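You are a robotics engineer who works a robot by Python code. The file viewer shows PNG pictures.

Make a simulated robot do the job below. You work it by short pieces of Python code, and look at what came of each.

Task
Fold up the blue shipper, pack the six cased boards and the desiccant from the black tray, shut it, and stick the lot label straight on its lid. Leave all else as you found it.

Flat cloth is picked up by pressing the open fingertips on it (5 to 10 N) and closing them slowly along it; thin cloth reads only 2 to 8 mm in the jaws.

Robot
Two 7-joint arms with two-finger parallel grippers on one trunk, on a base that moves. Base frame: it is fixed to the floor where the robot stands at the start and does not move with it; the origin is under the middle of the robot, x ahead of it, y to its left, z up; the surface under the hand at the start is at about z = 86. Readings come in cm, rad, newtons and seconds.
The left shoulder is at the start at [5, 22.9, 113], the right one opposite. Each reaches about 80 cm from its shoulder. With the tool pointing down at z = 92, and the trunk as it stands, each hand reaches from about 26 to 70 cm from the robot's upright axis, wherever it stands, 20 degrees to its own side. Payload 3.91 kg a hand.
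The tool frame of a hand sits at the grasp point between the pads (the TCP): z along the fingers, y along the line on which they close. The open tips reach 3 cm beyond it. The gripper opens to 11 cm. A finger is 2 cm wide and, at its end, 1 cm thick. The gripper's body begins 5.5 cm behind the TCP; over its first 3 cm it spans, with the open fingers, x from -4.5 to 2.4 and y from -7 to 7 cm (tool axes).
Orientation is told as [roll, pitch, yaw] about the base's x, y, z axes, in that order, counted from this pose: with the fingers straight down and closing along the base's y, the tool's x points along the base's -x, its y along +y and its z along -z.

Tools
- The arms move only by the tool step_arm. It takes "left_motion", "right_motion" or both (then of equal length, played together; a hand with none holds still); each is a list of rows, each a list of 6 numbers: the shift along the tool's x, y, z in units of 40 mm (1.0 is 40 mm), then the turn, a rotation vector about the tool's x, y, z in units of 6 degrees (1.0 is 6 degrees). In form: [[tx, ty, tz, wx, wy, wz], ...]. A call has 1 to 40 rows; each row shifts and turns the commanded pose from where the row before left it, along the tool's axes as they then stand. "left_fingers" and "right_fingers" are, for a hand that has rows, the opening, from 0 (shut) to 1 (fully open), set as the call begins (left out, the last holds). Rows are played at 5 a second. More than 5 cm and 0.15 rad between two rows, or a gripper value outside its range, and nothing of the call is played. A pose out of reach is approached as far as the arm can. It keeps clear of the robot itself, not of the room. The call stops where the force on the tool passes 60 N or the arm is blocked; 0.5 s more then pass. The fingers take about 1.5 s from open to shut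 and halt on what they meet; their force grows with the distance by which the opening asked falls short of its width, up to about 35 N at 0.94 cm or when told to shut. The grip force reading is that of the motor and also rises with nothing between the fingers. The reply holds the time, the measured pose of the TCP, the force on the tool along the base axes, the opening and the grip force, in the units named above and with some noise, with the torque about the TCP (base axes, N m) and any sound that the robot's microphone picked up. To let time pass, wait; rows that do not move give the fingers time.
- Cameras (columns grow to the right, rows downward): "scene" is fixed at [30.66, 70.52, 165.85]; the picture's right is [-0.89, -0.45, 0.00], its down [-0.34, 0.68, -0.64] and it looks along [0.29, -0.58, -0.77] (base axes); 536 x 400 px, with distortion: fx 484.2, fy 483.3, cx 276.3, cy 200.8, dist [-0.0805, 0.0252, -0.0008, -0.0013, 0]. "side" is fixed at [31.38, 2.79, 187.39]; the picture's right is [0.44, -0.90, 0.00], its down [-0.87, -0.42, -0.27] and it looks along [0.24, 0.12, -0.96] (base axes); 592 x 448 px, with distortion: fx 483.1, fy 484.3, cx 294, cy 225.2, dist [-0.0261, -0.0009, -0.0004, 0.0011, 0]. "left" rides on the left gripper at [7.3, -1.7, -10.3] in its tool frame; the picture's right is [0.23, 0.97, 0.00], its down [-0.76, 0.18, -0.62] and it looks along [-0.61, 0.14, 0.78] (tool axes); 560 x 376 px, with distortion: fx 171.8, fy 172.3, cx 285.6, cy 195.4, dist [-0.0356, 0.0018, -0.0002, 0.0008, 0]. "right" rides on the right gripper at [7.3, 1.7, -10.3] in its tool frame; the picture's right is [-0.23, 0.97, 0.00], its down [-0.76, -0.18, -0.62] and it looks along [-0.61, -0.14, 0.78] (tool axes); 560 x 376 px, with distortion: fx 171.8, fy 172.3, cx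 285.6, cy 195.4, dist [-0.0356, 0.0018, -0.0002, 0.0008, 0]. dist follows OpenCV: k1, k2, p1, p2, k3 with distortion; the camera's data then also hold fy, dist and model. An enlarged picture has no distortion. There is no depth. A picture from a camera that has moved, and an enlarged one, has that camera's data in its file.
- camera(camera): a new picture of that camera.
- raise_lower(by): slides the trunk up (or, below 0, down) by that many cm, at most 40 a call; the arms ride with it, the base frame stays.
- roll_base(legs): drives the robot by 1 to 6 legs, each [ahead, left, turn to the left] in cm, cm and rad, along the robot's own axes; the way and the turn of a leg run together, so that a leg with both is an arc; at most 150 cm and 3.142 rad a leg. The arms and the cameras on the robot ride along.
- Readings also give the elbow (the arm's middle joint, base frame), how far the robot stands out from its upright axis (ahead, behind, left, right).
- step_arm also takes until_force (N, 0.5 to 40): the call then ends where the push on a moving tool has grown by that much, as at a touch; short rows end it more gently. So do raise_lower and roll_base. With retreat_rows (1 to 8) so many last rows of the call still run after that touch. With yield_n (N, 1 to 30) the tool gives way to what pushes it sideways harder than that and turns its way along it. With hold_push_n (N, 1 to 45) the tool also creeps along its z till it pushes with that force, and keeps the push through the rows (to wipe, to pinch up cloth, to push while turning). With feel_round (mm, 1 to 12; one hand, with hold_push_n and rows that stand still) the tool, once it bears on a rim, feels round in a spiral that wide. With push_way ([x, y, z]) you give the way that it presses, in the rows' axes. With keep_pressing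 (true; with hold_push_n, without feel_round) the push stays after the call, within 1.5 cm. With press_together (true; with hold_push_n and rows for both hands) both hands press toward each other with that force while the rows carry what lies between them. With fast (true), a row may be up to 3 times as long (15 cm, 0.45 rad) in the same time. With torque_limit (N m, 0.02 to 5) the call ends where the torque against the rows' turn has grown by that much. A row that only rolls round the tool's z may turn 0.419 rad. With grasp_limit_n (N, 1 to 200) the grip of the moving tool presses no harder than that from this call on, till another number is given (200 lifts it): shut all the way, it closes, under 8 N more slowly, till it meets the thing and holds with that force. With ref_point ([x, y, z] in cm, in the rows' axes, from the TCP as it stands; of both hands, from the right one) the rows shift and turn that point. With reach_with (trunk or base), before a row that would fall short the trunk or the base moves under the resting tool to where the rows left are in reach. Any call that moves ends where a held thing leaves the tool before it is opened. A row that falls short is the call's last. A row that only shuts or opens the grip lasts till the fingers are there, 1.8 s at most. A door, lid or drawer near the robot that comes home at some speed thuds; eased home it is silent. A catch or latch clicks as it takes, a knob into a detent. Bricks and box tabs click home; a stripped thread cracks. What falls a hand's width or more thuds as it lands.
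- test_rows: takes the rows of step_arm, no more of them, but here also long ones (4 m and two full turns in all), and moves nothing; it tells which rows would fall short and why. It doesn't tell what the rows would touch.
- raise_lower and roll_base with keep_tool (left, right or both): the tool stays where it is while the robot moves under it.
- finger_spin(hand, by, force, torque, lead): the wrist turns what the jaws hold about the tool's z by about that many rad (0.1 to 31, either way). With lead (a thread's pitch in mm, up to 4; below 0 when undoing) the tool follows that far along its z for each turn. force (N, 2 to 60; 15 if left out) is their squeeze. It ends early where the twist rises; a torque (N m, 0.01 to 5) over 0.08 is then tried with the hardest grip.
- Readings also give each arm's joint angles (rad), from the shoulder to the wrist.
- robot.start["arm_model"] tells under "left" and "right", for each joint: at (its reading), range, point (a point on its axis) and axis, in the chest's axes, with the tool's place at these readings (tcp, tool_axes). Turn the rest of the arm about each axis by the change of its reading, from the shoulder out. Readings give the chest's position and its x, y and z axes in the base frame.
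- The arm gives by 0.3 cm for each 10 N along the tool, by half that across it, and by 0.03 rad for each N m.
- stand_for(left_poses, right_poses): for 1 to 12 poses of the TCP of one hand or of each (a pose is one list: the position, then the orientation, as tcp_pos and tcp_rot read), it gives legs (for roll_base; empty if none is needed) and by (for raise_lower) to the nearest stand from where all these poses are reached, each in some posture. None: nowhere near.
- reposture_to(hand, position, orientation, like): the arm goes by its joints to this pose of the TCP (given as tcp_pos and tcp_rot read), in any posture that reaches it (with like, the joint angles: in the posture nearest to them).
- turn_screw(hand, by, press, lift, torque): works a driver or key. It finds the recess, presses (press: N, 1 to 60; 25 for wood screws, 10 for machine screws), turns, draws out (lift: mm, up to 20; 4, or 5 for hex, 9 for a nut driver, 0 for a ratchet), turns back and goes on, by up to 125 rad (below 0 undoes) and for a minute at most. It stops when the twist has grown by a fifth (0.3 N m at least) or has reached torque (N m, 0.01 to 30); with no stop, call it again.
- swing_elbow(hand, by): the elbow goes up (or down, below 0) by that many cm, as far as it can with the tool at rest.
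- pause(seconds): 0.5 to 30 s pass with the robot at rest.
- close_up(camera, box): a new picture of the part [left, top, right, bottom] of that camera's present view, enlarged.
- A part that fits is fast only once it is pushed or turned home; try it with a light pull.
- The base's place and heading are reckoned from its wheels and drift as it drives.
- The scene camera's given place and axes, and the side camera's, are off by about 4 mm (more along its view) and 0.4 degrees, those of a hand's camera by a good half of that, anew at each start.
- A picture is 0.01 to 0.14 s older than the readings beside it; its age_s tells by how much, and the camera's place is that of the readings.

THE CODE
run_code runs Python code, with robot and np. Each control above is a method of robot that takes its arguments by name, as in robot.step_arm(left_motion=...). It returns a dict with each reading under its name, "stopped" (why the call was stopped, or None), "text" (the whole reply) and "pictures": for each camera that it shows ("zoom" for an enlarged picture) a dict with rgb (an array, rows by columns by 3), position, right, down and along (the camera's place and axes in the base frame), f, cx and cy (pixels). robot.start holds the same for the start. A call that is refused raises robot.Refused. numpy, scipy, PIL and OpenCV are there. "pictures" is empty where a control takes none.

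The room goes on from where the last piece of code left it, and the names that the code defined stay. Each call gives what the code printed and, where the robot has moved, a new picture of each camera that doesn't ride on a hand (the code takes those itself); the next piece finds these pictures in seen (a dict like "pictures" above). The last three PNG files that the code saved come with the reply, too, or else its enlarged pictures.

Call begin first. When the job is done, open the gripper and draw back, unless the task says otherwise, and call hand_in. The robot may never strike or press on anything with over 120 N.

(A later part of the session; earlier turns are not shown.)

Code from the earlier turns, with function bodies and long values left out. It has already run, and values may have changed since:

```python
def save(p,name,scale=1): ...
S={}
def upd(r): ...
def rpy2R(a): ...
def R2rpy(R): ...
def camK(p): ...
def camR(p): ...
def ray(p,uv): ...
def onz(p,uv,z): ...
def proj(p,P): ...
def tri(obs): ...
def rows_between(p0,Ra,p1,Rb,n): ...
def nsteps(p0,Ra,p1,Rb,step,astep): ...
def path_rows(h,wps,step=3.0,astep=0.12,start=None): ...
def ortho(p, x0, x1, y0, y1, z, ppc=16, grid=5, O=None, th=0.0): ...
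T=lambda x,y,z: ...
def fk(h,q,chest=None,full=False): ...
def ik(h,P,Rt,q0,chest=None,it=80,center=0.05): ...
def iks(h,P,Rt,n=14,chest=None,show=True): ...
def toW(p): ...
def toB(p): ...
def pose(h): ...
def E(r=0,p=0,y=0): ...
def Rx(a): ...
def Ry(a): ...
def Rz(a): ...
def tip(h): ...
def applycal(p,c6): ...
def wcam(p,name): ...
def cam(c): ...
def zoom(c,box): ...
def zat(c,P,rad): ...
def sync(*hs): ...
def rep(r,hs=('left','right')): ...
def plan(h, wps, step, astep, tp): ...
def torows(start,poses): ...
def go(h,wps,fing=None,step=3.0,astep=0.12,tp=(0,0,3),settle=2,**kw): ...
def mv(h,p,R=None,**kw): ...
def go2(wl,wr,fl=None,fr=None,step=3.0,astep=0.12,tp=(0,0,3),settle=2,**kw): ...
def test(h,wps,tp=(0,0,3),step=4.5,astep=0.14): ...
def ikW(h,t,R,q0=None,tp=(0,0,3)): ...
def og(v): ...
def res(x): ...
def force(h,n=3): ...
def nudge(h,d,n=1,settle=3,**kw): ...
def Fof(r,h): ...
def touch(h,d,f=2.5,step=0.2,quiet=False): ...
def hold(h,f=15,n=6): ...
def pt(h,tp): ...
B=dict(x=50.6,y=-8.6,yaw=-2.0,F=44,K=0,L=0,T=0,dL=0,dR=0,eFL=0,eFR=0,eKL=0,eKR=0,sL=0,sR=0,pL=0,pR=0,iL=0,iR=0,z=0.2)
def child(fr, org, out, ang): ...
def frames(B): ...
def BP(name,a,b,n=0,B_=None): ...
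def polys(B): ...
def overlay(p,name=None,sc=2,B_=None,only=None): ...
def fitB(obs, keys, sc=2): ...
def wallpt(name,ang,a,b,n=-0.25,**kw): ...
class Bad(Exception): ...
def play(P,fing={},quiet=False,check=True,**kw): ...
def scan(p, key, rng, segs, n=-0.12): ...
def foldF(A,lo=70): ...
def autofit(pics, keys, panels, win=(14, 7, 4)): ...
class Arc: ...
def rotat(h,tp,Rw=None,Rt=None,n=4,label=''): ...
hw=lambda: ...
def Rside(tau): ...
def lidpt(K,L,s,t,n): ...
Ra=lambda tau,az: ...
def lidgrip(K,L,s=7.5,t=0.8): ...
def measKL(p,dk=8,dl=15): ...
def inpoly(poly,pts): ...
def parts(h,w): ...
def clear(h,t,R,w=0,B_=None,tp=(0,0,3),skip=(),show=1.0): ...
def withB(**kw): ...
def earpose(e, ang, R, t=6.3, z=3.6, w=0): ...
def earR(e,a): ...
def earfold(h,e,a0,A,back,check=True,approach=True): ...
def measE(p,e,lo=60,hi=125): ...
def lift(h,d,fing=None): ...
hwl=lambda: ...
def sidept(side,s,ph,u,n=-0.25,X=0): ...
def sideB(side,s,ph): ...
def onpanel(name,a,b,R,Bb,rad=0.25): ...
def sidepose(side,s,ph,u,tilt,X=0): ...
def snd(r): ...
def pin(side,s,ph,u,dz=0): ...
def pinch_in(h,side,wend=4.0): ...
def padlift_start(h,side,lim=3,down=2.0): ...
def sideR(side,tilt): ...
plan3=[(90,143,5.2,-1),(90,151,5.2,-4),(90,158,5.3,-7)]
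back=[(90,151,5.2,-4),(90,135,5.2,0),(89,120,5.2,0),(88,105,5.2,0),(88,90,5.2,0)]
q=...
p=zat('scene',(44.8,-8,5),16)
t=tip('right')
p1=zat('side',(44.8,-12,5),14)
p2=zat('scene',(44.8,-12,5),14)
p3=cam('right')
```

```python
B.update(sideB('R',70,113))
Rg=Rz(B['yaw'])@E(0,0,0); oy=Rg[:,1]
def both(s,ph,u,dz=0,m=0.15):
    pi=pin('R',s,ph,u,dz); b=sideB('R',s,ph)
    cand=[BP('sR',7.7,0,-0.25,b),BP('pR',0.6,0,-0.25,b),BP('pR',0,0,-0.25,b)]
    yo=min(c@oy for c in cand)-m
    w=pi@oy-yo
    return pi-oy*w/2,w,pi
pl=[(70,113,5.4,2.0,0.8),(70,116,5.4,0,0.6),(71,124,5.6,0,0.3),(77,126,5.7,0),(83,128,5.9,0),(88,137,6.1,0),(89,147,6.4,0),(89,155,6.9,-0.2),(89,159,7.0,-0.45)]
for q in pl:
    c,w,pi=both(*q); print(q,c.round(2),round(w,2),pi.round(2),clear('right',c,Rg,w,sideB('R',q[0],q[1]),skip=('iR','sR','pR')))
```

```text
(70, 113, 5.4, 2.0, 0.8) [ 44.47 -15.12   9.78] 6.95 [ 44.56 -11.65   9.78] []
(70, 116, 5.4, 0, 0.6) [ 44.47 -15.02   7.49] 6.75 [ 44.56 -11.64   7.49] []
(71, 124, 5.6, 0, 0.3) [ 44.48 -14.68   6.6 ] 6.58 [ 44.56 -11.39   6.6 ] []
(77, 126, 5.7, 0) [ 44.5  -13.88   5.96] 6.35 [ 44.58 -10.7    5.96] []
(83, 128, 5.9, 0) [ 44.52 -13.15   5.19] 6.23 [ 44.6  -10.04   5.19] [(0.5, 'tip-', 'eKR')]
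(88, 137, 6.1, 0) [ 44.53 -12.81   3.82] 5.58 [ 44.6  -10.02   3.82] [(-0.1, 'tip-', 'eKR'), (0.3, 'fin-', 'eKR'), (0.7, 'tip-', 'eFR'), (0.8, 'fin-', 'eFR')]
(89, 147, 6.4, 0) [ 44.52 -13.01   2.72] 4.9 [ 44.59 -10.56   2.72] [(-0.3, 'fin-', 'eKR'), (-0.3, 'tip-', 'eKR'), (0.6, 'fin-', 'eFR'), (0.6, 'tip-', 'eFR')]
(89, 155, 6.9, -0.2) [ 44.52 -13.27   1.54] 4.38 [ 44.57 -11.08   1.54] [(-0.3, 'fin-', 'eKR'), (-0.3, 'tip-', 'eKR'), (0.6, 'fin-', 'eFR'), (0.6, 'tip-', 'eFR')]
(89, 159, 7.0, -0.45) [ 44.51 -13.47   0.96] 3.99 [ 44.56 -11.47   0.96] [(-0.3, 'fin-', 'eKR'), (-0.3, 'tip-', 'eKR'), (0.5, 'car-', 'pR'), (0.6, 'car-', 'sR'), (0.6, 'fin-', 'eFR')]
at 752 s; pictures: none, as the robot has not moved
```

```python
B['eKR']=89
c,w,pi=both(*pl[0])
r=mv('right',c,Rg,fing=w/11,settle=5,quiet=True)
for q in pl[1:6]:
    c,w,pi=both(*q)
    r=mv('right',c,Rg,fing=w/11,step=0.4,settle=3,quiet=True)
    print(q,tip('right').round(2),S['right_grip_width'],r['right_grip_force'],Fof(r,'right').round(1),Fof(r,'left').round(1),r['stopped'],snd(r))
    if np.linalg.norm(Fof(r,'right'))>12 or r['stopped']: break
B.update(sideB('R',q[0],q[1]))
p3=cam('right'); overlay(p3,'c.png')
p1=zat('side',(44.8,-12,5),14); overlay(p1,'a.png')
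```

```text
(70, 116, 5.4, 0, 0.6) [ 44.26 -14.82   7.49] 6.77 0.6 [-0.1  0.7  1.3] [ 0.1  0.2 -0.3] None []
(71, 124, 5.6, 0, 0.3) [ 44.22 -14.49   7.23] 6.51 0.1 [-1.8 -1.8 12.6] [ 2.1  0.  -0.9] None []
at 758 s; pictures: scene, side, c.png, a.png
```

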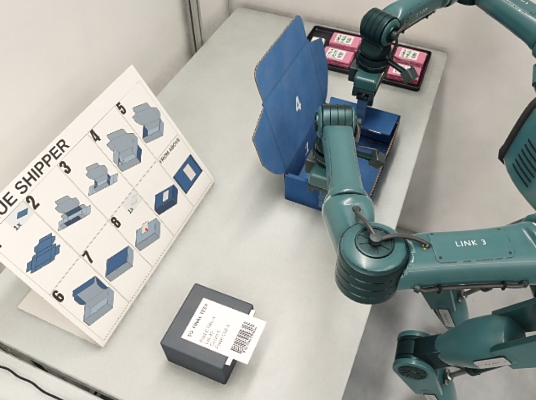

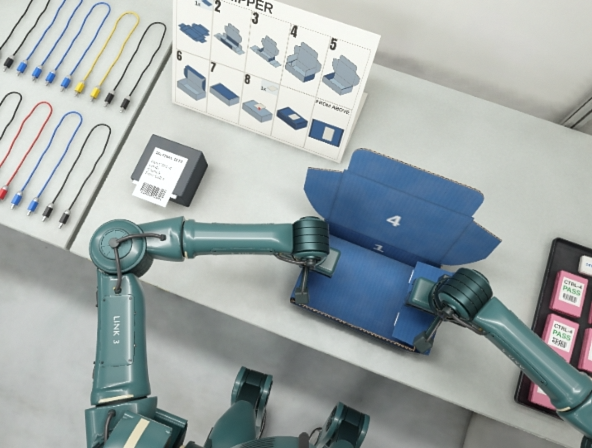

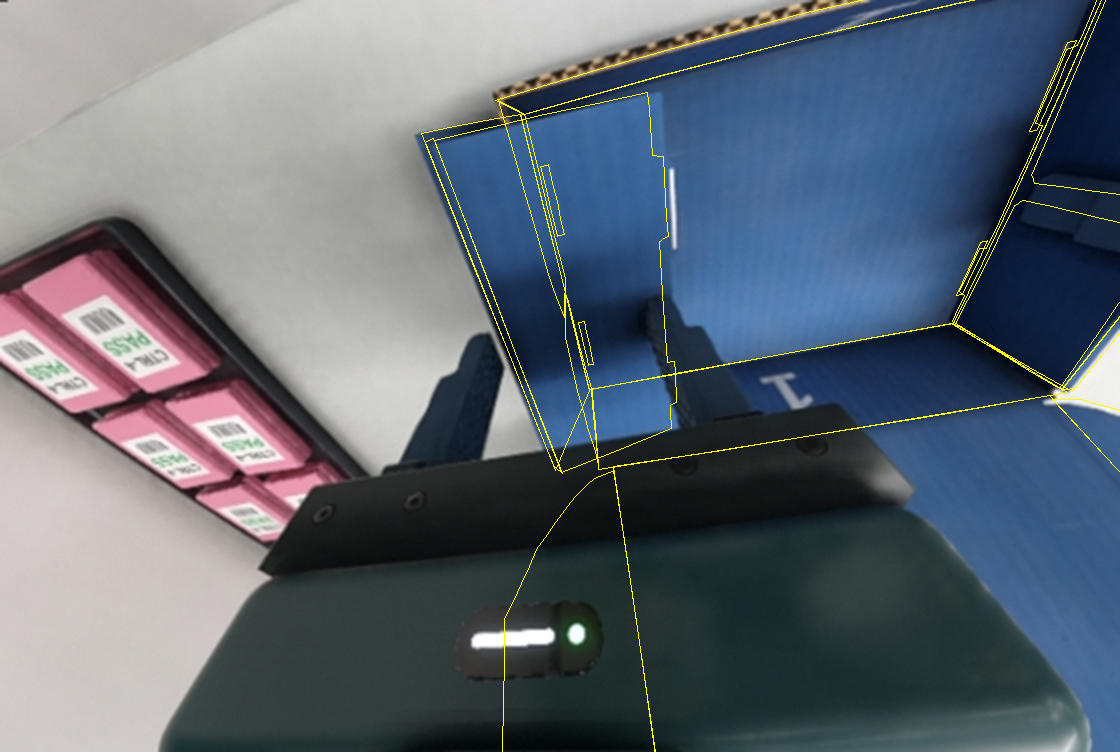

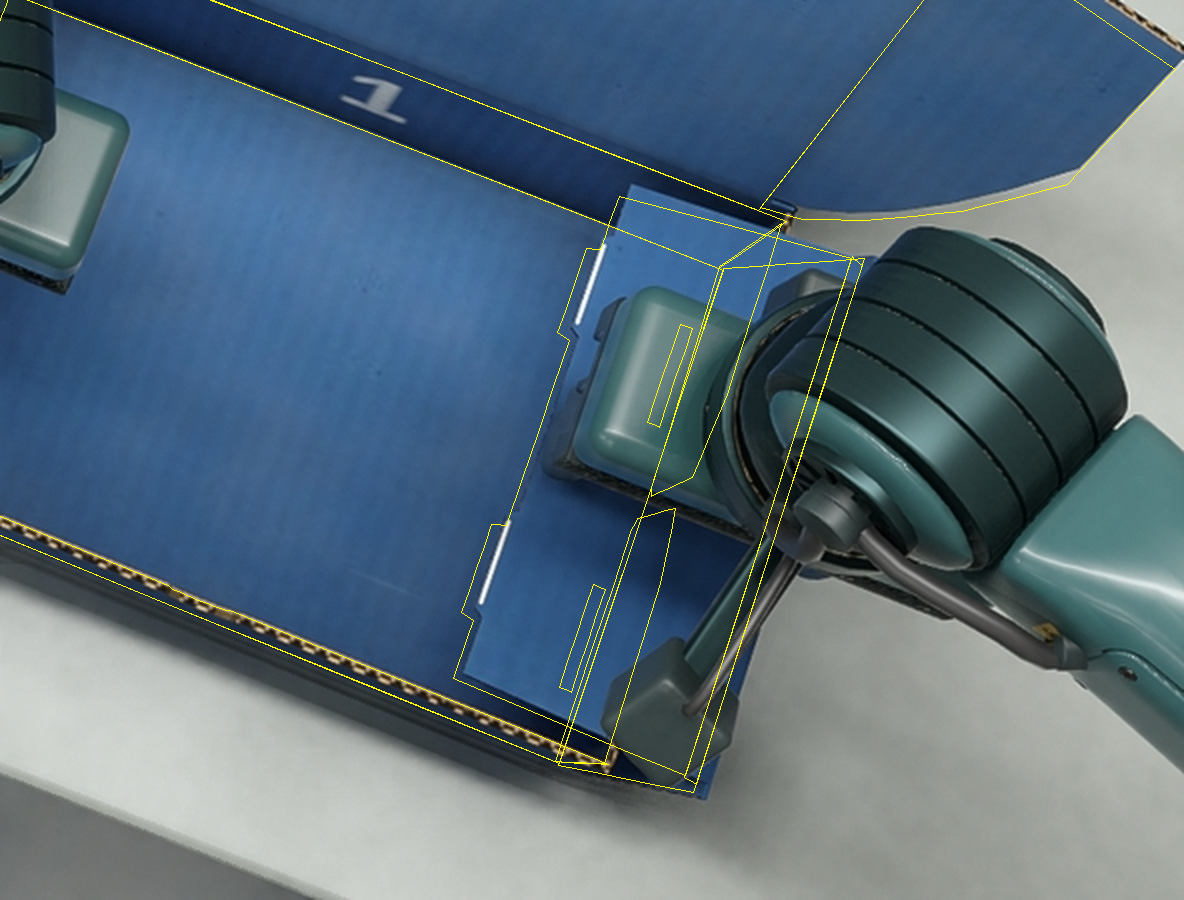

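```python
def both2(s,ph,u,tilt,dz=0,m=0.1):
    R=Rz(B['yaw'])@Rx(tilt)@E(0,0,0); y=R[:,1]; zt=R[:,2]
    pi=pin('R',s,ph,u,dz); b=sideB('R',s,ph)
    cand=[BP('sR',a,0,-0.25,b) for a in np.arange(0.5,7.8,0.2)]+[BP('pR',0.6,0,-0.25,b),BP('pR',0,0,-0.25,b)]
    cand=[c for c in cand if (c-pi)@zt<0.0]
    yo=(min(c@y for c in cand) if cand else BP('pR',0,0,-0.25,b)@y)-m
    w=pi@y-yo
    return pi-y*w/2,w,R,len(cand)
pl=[(70,113,5.6,0,0.3,0.9),(70,113,5.6,14,0.1,0.6),(70,113,5.6,16,0,0.1),(76,108,5.6,16),(82,105,5.6,14),(87,104,5.6,11),(89,112,5.7,6),(89,124,5.9,2),(89,137,6.1,0),(89,147,6.4,0),(89,155,6.9,0,-0.2),(89,159,7.0,0,-0.45)]
for q in pl:
    c,w,R,n=both2(*q); print(q,c.round(2),round(w,2),n)
for q in pl[:7]:
    c,w,R,n=both2(*q)
    r=mv('right',c,R,fing=w/11,step=0.4,astep=0.05,settle=3,quiet=True)
    print(q,tip('right').round(2),S['right_grip_width'],r['right_grip_force'],Fof(r,'right').round(1),Fof(r,'left').round(1),r['stopped'],snd(r))
    if np.linalg.norm(Fof(r,'right'))>12 or r['stopped']: break
B.update(sideB('R',q[0],q[1]))
p3=cam('right'); overlay(p3,'c.png')
p1=zat('side',(44.8,-12,5),14); overlay(p1,'a.png')
```

```text
(70, 113, 5.6, 0, 0.3, 0.9) [ 44.47 -15.01   8.07] 7.13 0
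(70, 113, 5.6, 14, 0.1, 0.6) [ 44.48 -14.79   7.04] 6.88 8
(70, 113, 5.6, 16, 0, 0.1) [ 44.49 -14.48   6.9 ] 6.31 9
(76, 108, 5.6, 16) [ 44.51 -13.72   7.  ] 6.34 10
(82, 105, 5.6, 14) [ 44.52 -12.99   6.92] 6.42 11
(87, 104, 5.6, 11) [ 44.54 -12.4    6.71] 6.45 11
(89, 112, 5.7, 6) [ 44.54 -12.21   5.96] 6.35 14
(89, 124, 5.9, 2) [ 44.54 -12.34   4.92] 6.03 18
(89, 137, 6.1, 0) [ 44.53 -12.68   3.74] 5.45 23
(89, 147, 6.4, 0) [ 44.52 -12.99   2.72] 4.85 28
(89, 155, 6.9, 0, -0.2) [ 44.52 -13.25   1.54] 4.33 34
(89, 159, 7.0, 0, -0.45) [ 44.51 -13.44   0.96] 3.94 37
(70, 113, 5.6, 0, 0.3, 0.9) [ 44.27 -14.77   7.98] 7.08 0.0 [0.1 0.3 0.4] [0.1 0.1 0. ] None []
(70, 113, 5.6, 14, 0.1, 0.6) [ 44.2  -14.67   7.03] 6.92 0.0 [-0.5  0.   0.1] [-0.1  0.  -0. ] None []
(70, 113, 5.6, 16, 0, 0.1) [ 44.31 -14.29   6.92] 6.31 0.1 [ 0.1  0.  -0.1] [ 0.   0.3 -0.2] None []
(76, 108, 5.6, 16) [ 44.24 -13.55   6.81] 6.31 0.1 [-0.3 -1.   0.2] [-0.   0.7  0.1] None []
(82, 105, 5.6, 14) [ 44.41 -12.8    6.87] 6.44 0.2 [-0.1 -0.4 -0.6] [-0.2  0.8 -0.1] None []
(87, 104, 5.6, 11) [ 44.38 -12.22   6.72] 6.45 0.2 [-0.  -1.2  0.2] [-0.1  1.1  0.3] None []
(89, 112, 5.7, 6) [ 44.38 -12.05   5.84] 6.39 1.0 [ 0.3 -2.1  1.3] [-0.1  1.7  0. ] None []
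at 767 s; pictures: scene, side, c.png, a.png
```

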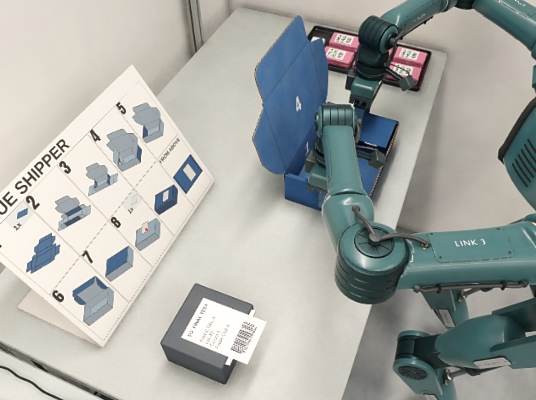

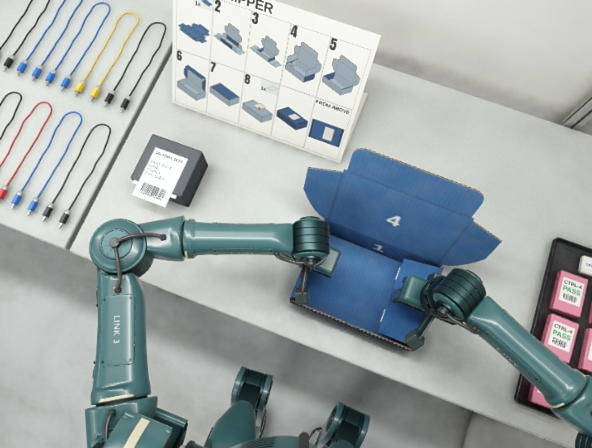

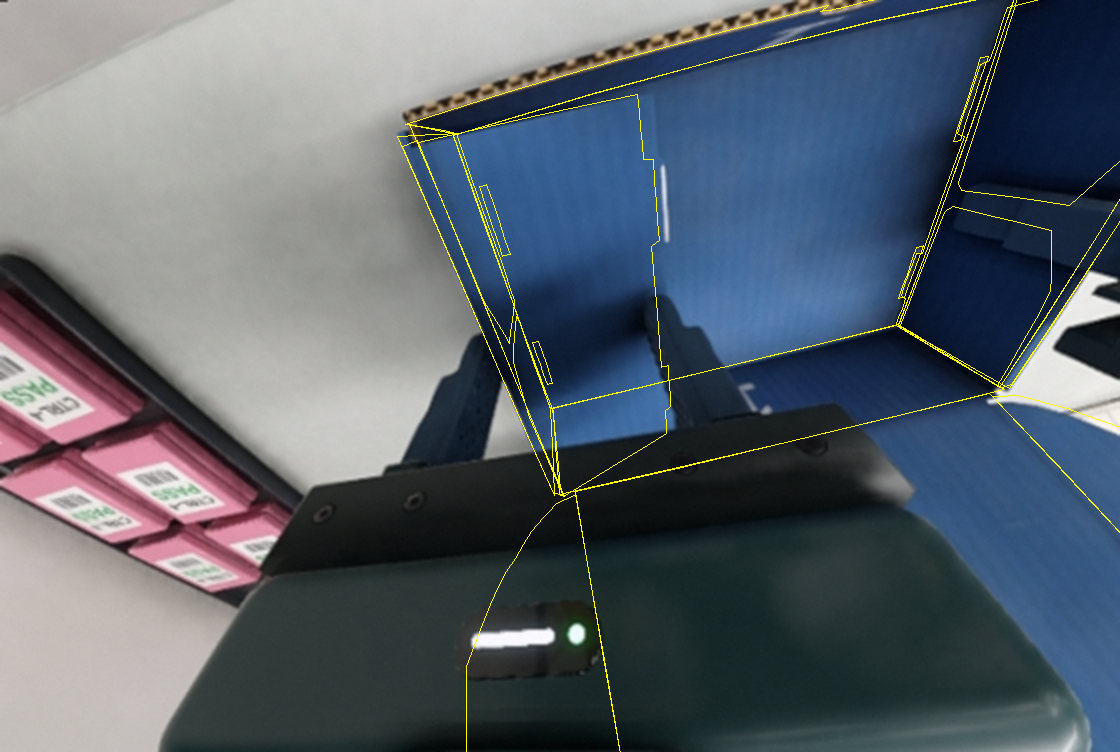

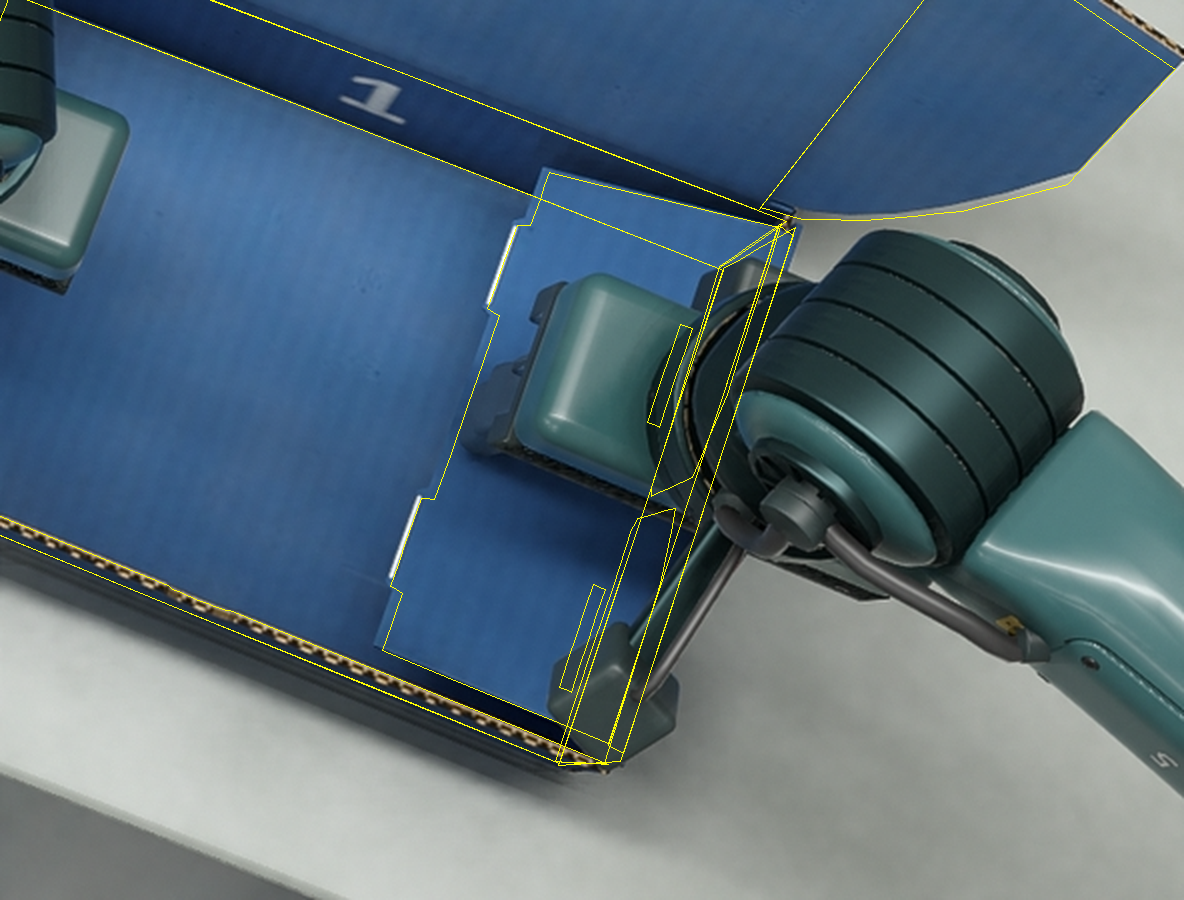

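```python
for q in pl[7:]:
    q=list(q)+[0]*(5-len(q))
    c,w,R,n=both2(*q,m=0.3)
    r=mv('right',c,R,fing=w/11,step=0.4,astep=0.05,settle=3,quiet=True)
    print(q,tip('right').round(2),S['right_grip_width'],r['right_grip_force'],Fof(r,'right').round(1),Fof(r,'left').round(1),r['stopped'],snd(r))
    if np.linalg.norm(Fof(r,'right'))>12 or r['stopped']: break
B.update(sideB('R',q[0],q[1]))
p3=cam('right'); overlay(p3,'c.png')
p1=cam('left'); overlay(p1,'a.png')
```

```text
[89, 124, 5.9, 2, 0] [ 44.28 -12.25   4.96] 6.25 0.3 [ 0.  -0.7  0.7] [-0.4  1.  -0.1] None []
[89, 137, 6.1, 0, 0] [ 44.27 -12.64   3.81] 5.62 0.7 [-0.2  0.3  0.8] [ 0.3  0.7 -0.2] None []
[89, 147, 6.4, 0, 0] [ 44.22 -13.01   2.75] 5.05 0.3 [ 0.1 -0.   1. ] [-0.2 -0.  -0. ] None []
[89, 155, 6.9, 0, -0.2] [ 44.25 -13.15   1.56] 4.54 0.4 [0.3 1.  1.4] [-0.3 -0.3 -0.5] None []
[89, 159, 7.0, 0, -0.45] [ 44.33 -13.39   1.03] 4.19 0.3 [0.4 1.  1.6] [ 0.1 -0.7 -0.2] None []
at 773 s; pictures: scene, side, c.png, a.png
```

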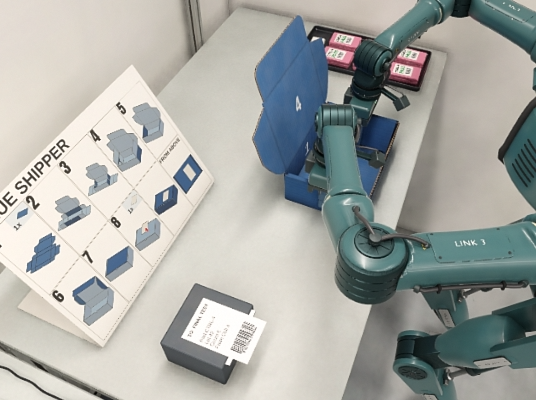

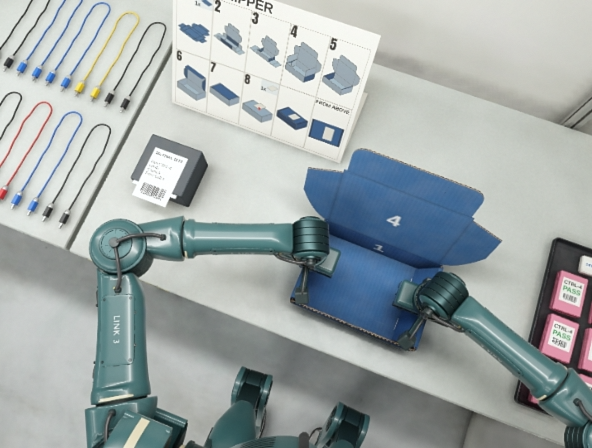

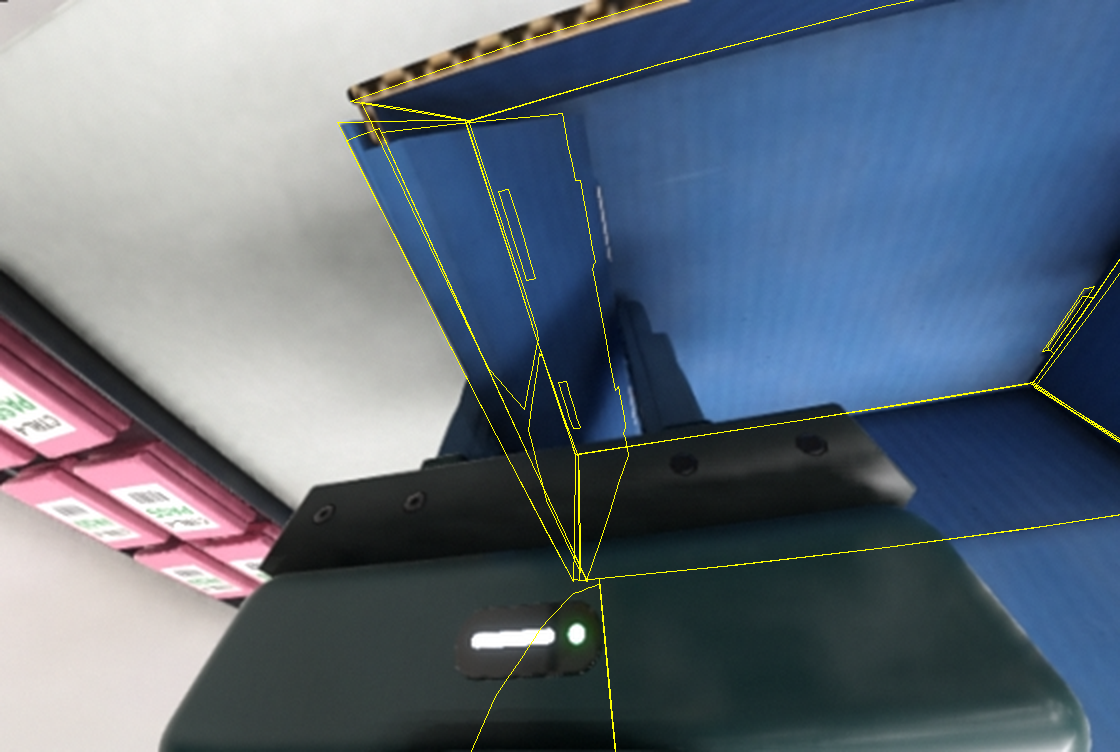

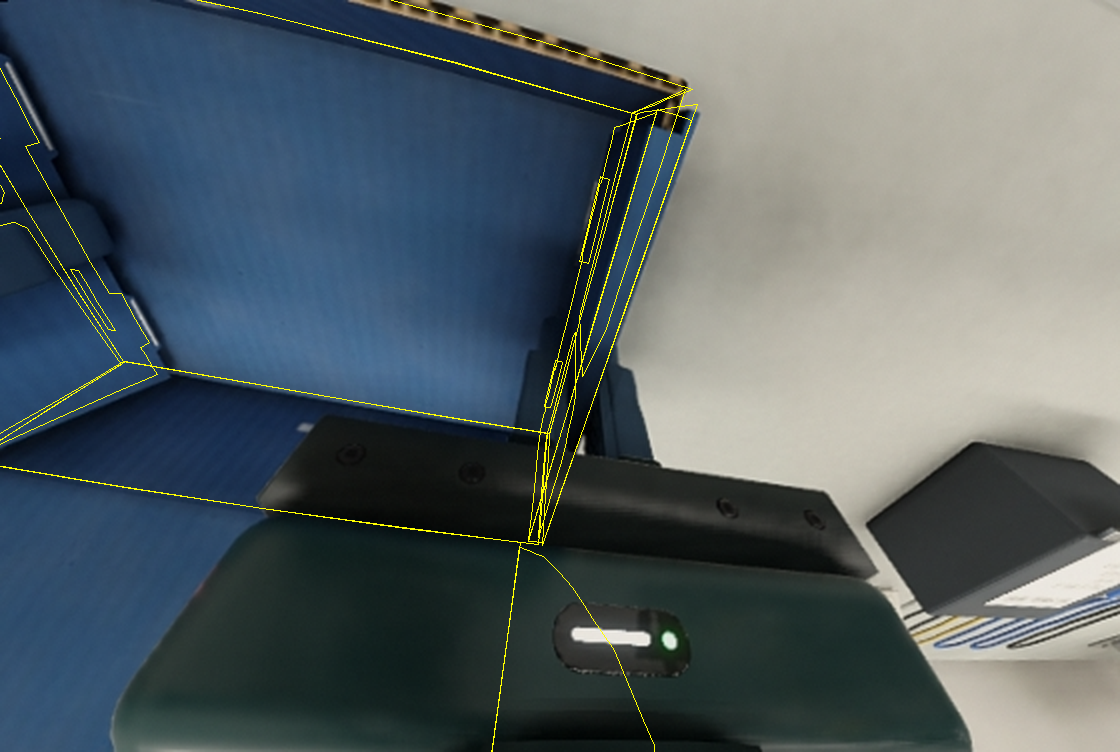

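```python
t=tip('right'); r=nudge('right',[0,0,0.55-t[2]],2,settle=2)
print(tip('right').round(2),Fof(r,'right').round(1))
r=go('left',[(None,None,1)],fing=0.5,settle=5,quiet=True)
for g in (10,20,35):
    r=go('right',[(None,None,1)],fing=0,settle=8,grasp_limit_n=g,quiet=True)
    print(g,S['right_grip_width'],r['right_grip_force'],Fof(r,'right').round(1),Fof(r,'left').round(1),snd(r))
p3=cam('right'); overlay(p3,'c.png')
p1=cam('left'); overlay(p1,'a.png')
```

```text
[ 44.25 -13.39   0.59] [0.2 1.4 1. ]
10 3.16 7.1 [-0.  -0.4  0.3] [ 0.1  0.  -0.2] []
20 2.68 16.8 [-0.5 -0.3  1.8] [ 0.  0. -0.] []
35 0.87 35.3 [-0.1 -0.3  1. ] [ 0.1  0.1 -0.2] []
at 783 s; pictures: scene, side, c.png, a.png
```

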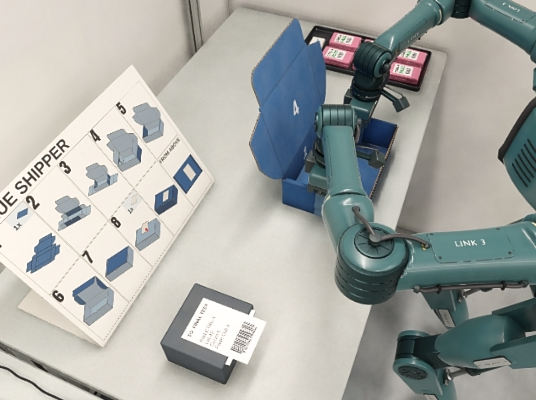

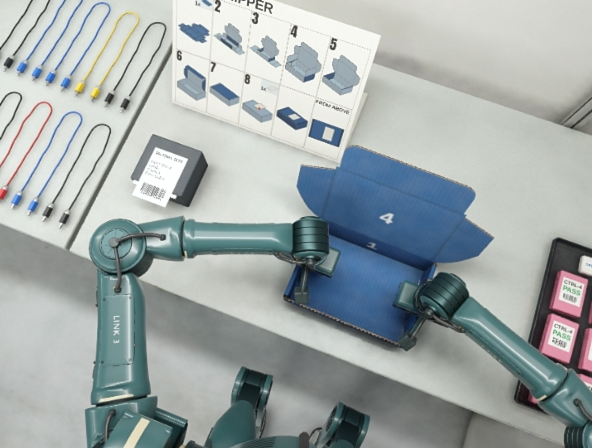

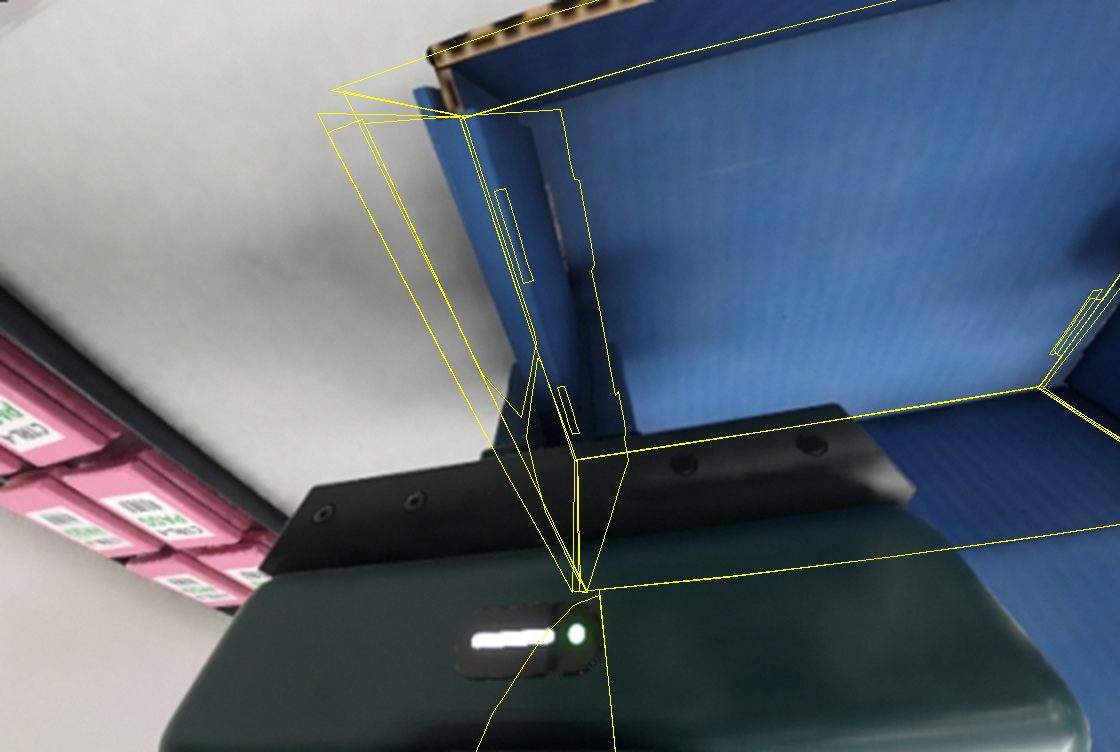

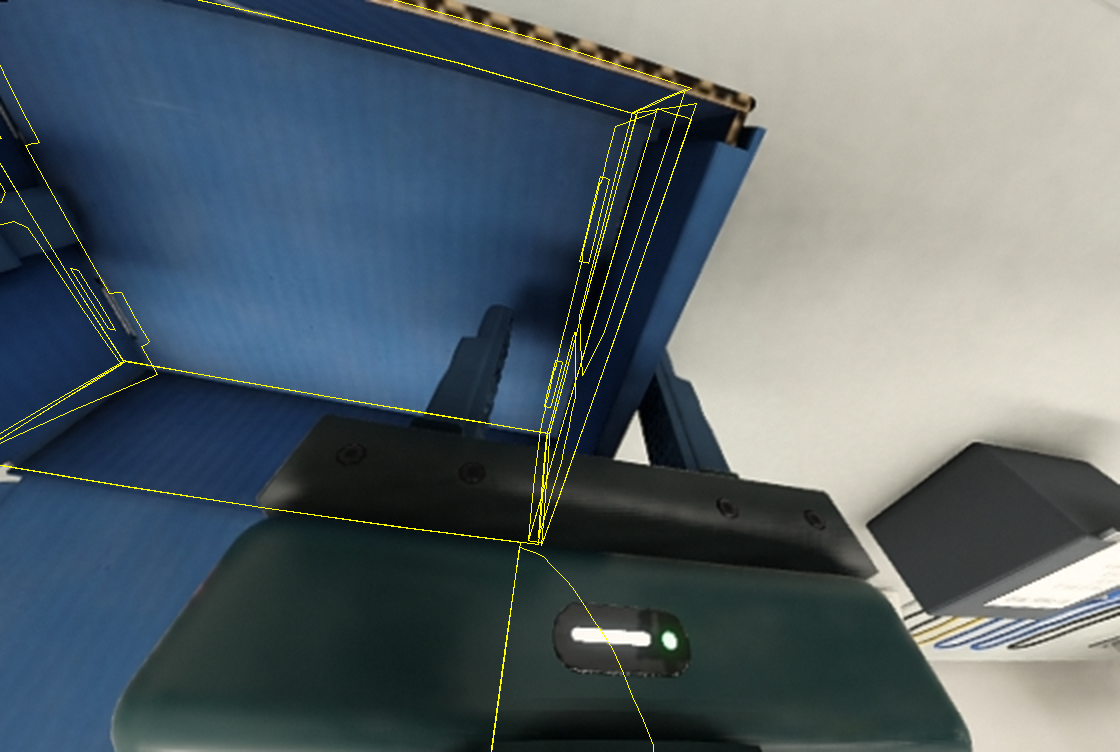

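```python
r=go('right',[(None,None,1)],fing=0.3,settle=8,quiet=True); print(S['right_grip_width'],snd(r)); print(r['text'][-400:])
p3=cam('right'); save(p3,'c.png',2)
p1=zoom('left',[0,0,140,200]); save(p1,'a.png',1)
```

```text
3.27 ['heard: click, click']
, -1.593, 1.424, -1.951]
right_elbow: [40.13, -41.98, 113.21]
right joints allow a turn about the tool's z of: [4.887, -1.047]
trunk travel left (down, up): [-35.1, 15.2]
robot x, y, heading: [6.19, -5.19, 0.101]
stands out: [49.9, 29.5, 42.9, 46.4]
chest position: [5.72, -5.15, 113.13]
chest axes: [[0.9955, 0.0944, 0.0], [-0.0944, 0.9955, 0.0], [0.0, 0.0, 1.0]]
heard: click, click
stops so far: 1
at 785 s; pictures: scene, side, c.png, a.png
```

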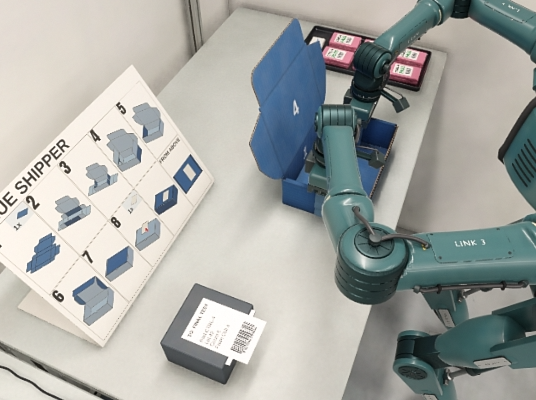

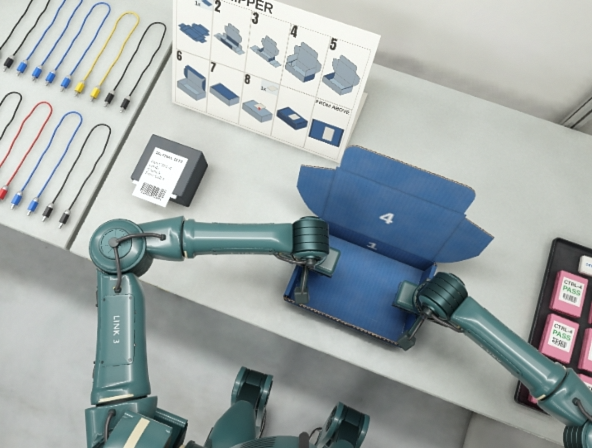

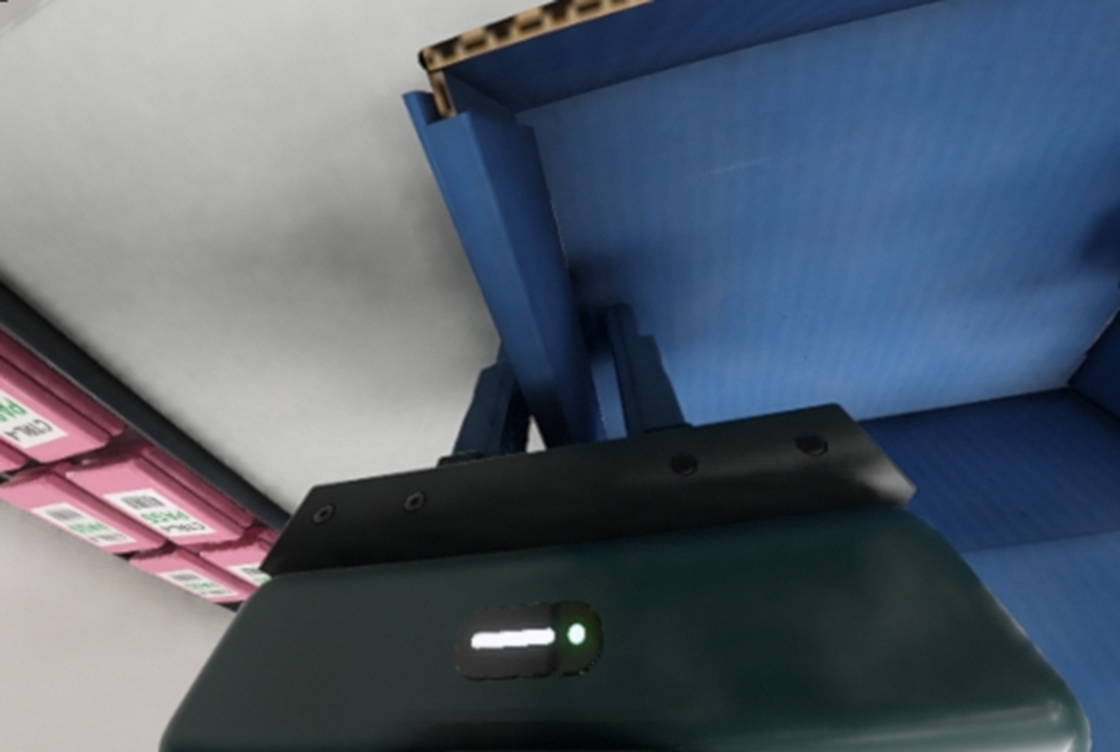

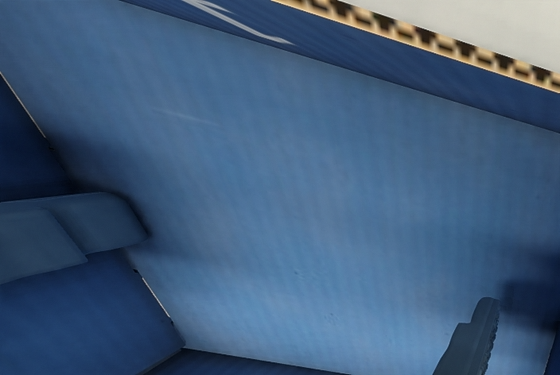

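```python
tl=tip('left'); tr=tip('right')
r=go2([(tl+[0,0.6,0],None),([tl[0],tl[1]+0.6,14],None),([40,28,20],None)],[(tr,None),([tr[0],tr[1],14],None),([42,-26,20],None)])
B.update(sideB('R',90,180)); B.update(y=-0.9)
p1=zat('side',(47,-1,5),22); p2=zat('scene',(47,-1,5),22)
autofit([p1,p2],['x','y','yaw','L'],['L','T','dL','dR','F'] if 'F' in polys(B) else list(polys(B)))
overlay(p1,'a.png'); overlay(p2,'b.png')
print(list(polys(B)))
```

```text
left tip [40.06 27.99 20.11] rpy [-0.2 -0.1 -1.4] F [0.3 0.5 0.2] M [ 0.    0.01 -0.03] w 5.54 g 0.0 elb [21. 49. 32.]
right tip [ 41.81 -25.87  20.13] rpy [-0.5  0.  -1.3] F [-0.1  0.  -0.1] M [-0.01  0.03  0.01] w 3.27 g 0.1 elb [ 23. -47.  33.]
{'x': 45.19, 'y': -0.93, 'yaw': -1.4, 'L': -17.08} n 232 med px 1.07
['base', 'F', 'K', 'L', 'T', 'dL', 'eFL', 'eKL', 'sL', 'pL', 'iL', 'dR', 'eFR', 'eKR', 'sR', 'pR', 'iR', 'slot0', 'slot1', 'slot2', 'slot3']
at 788 s; pictures: scene, side, a.png, b.png
```

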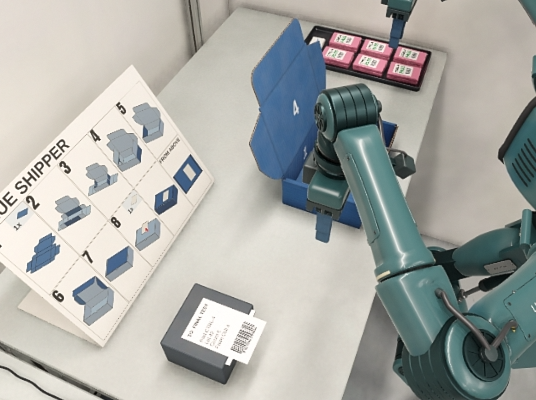

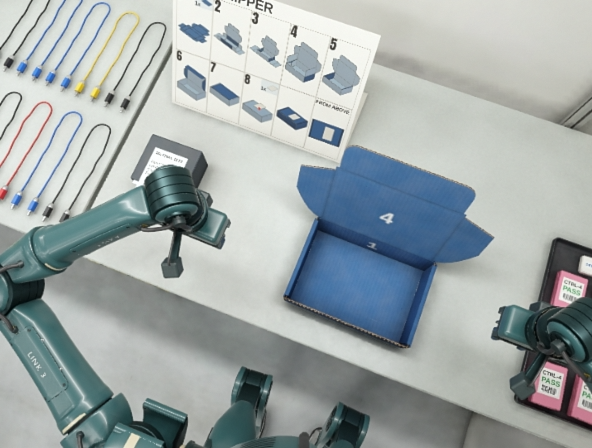

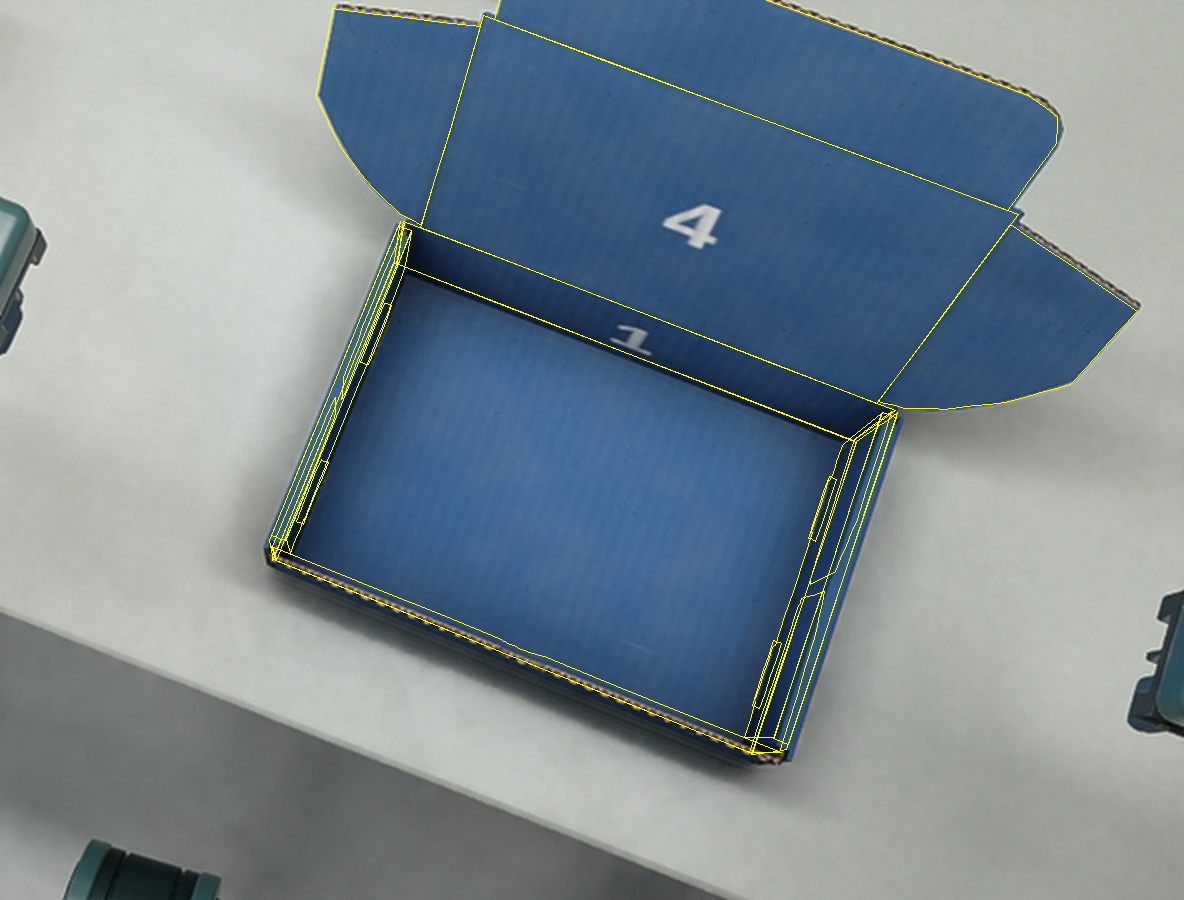

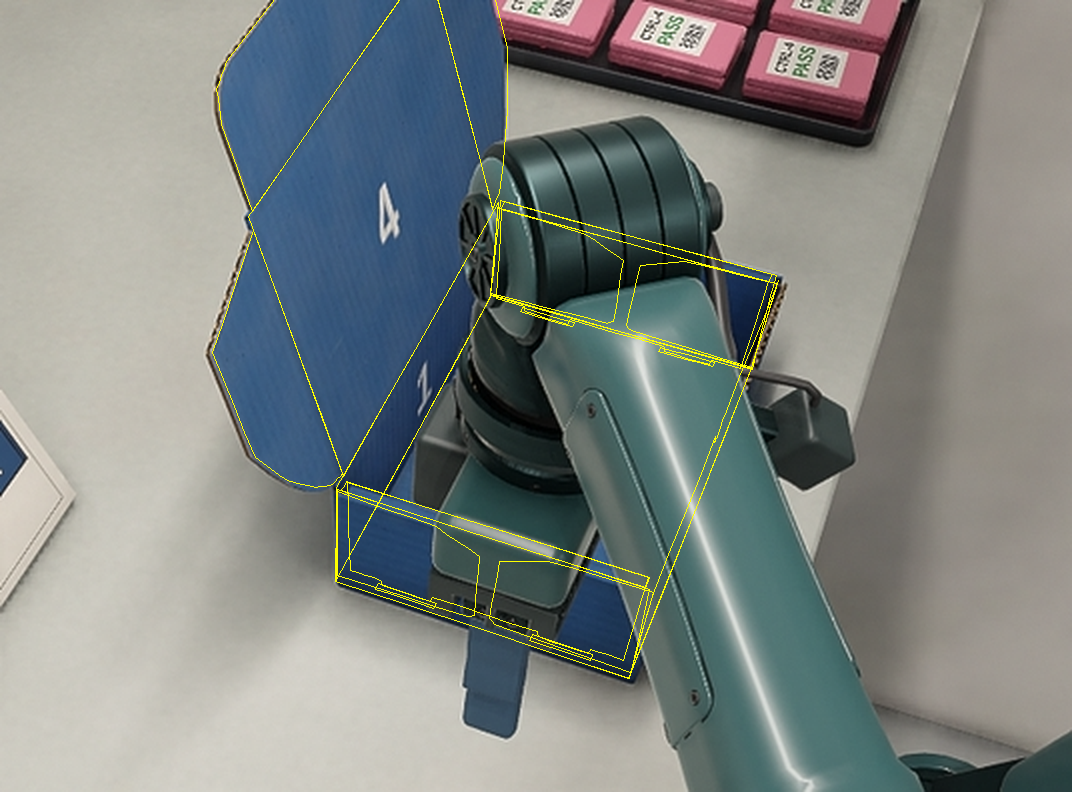

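```python
r=mv('right',[36,-14,24],E(0,0,0),quiet=True)
p1=zat('side',(53,-47,2),22); p2=zat('scene',(53,-47,2),22)
save(p1,'a.png',2); save(p2,'b.png',2)
```

```text
at 790 s; pictures: scene, side, a.png, b.png
```

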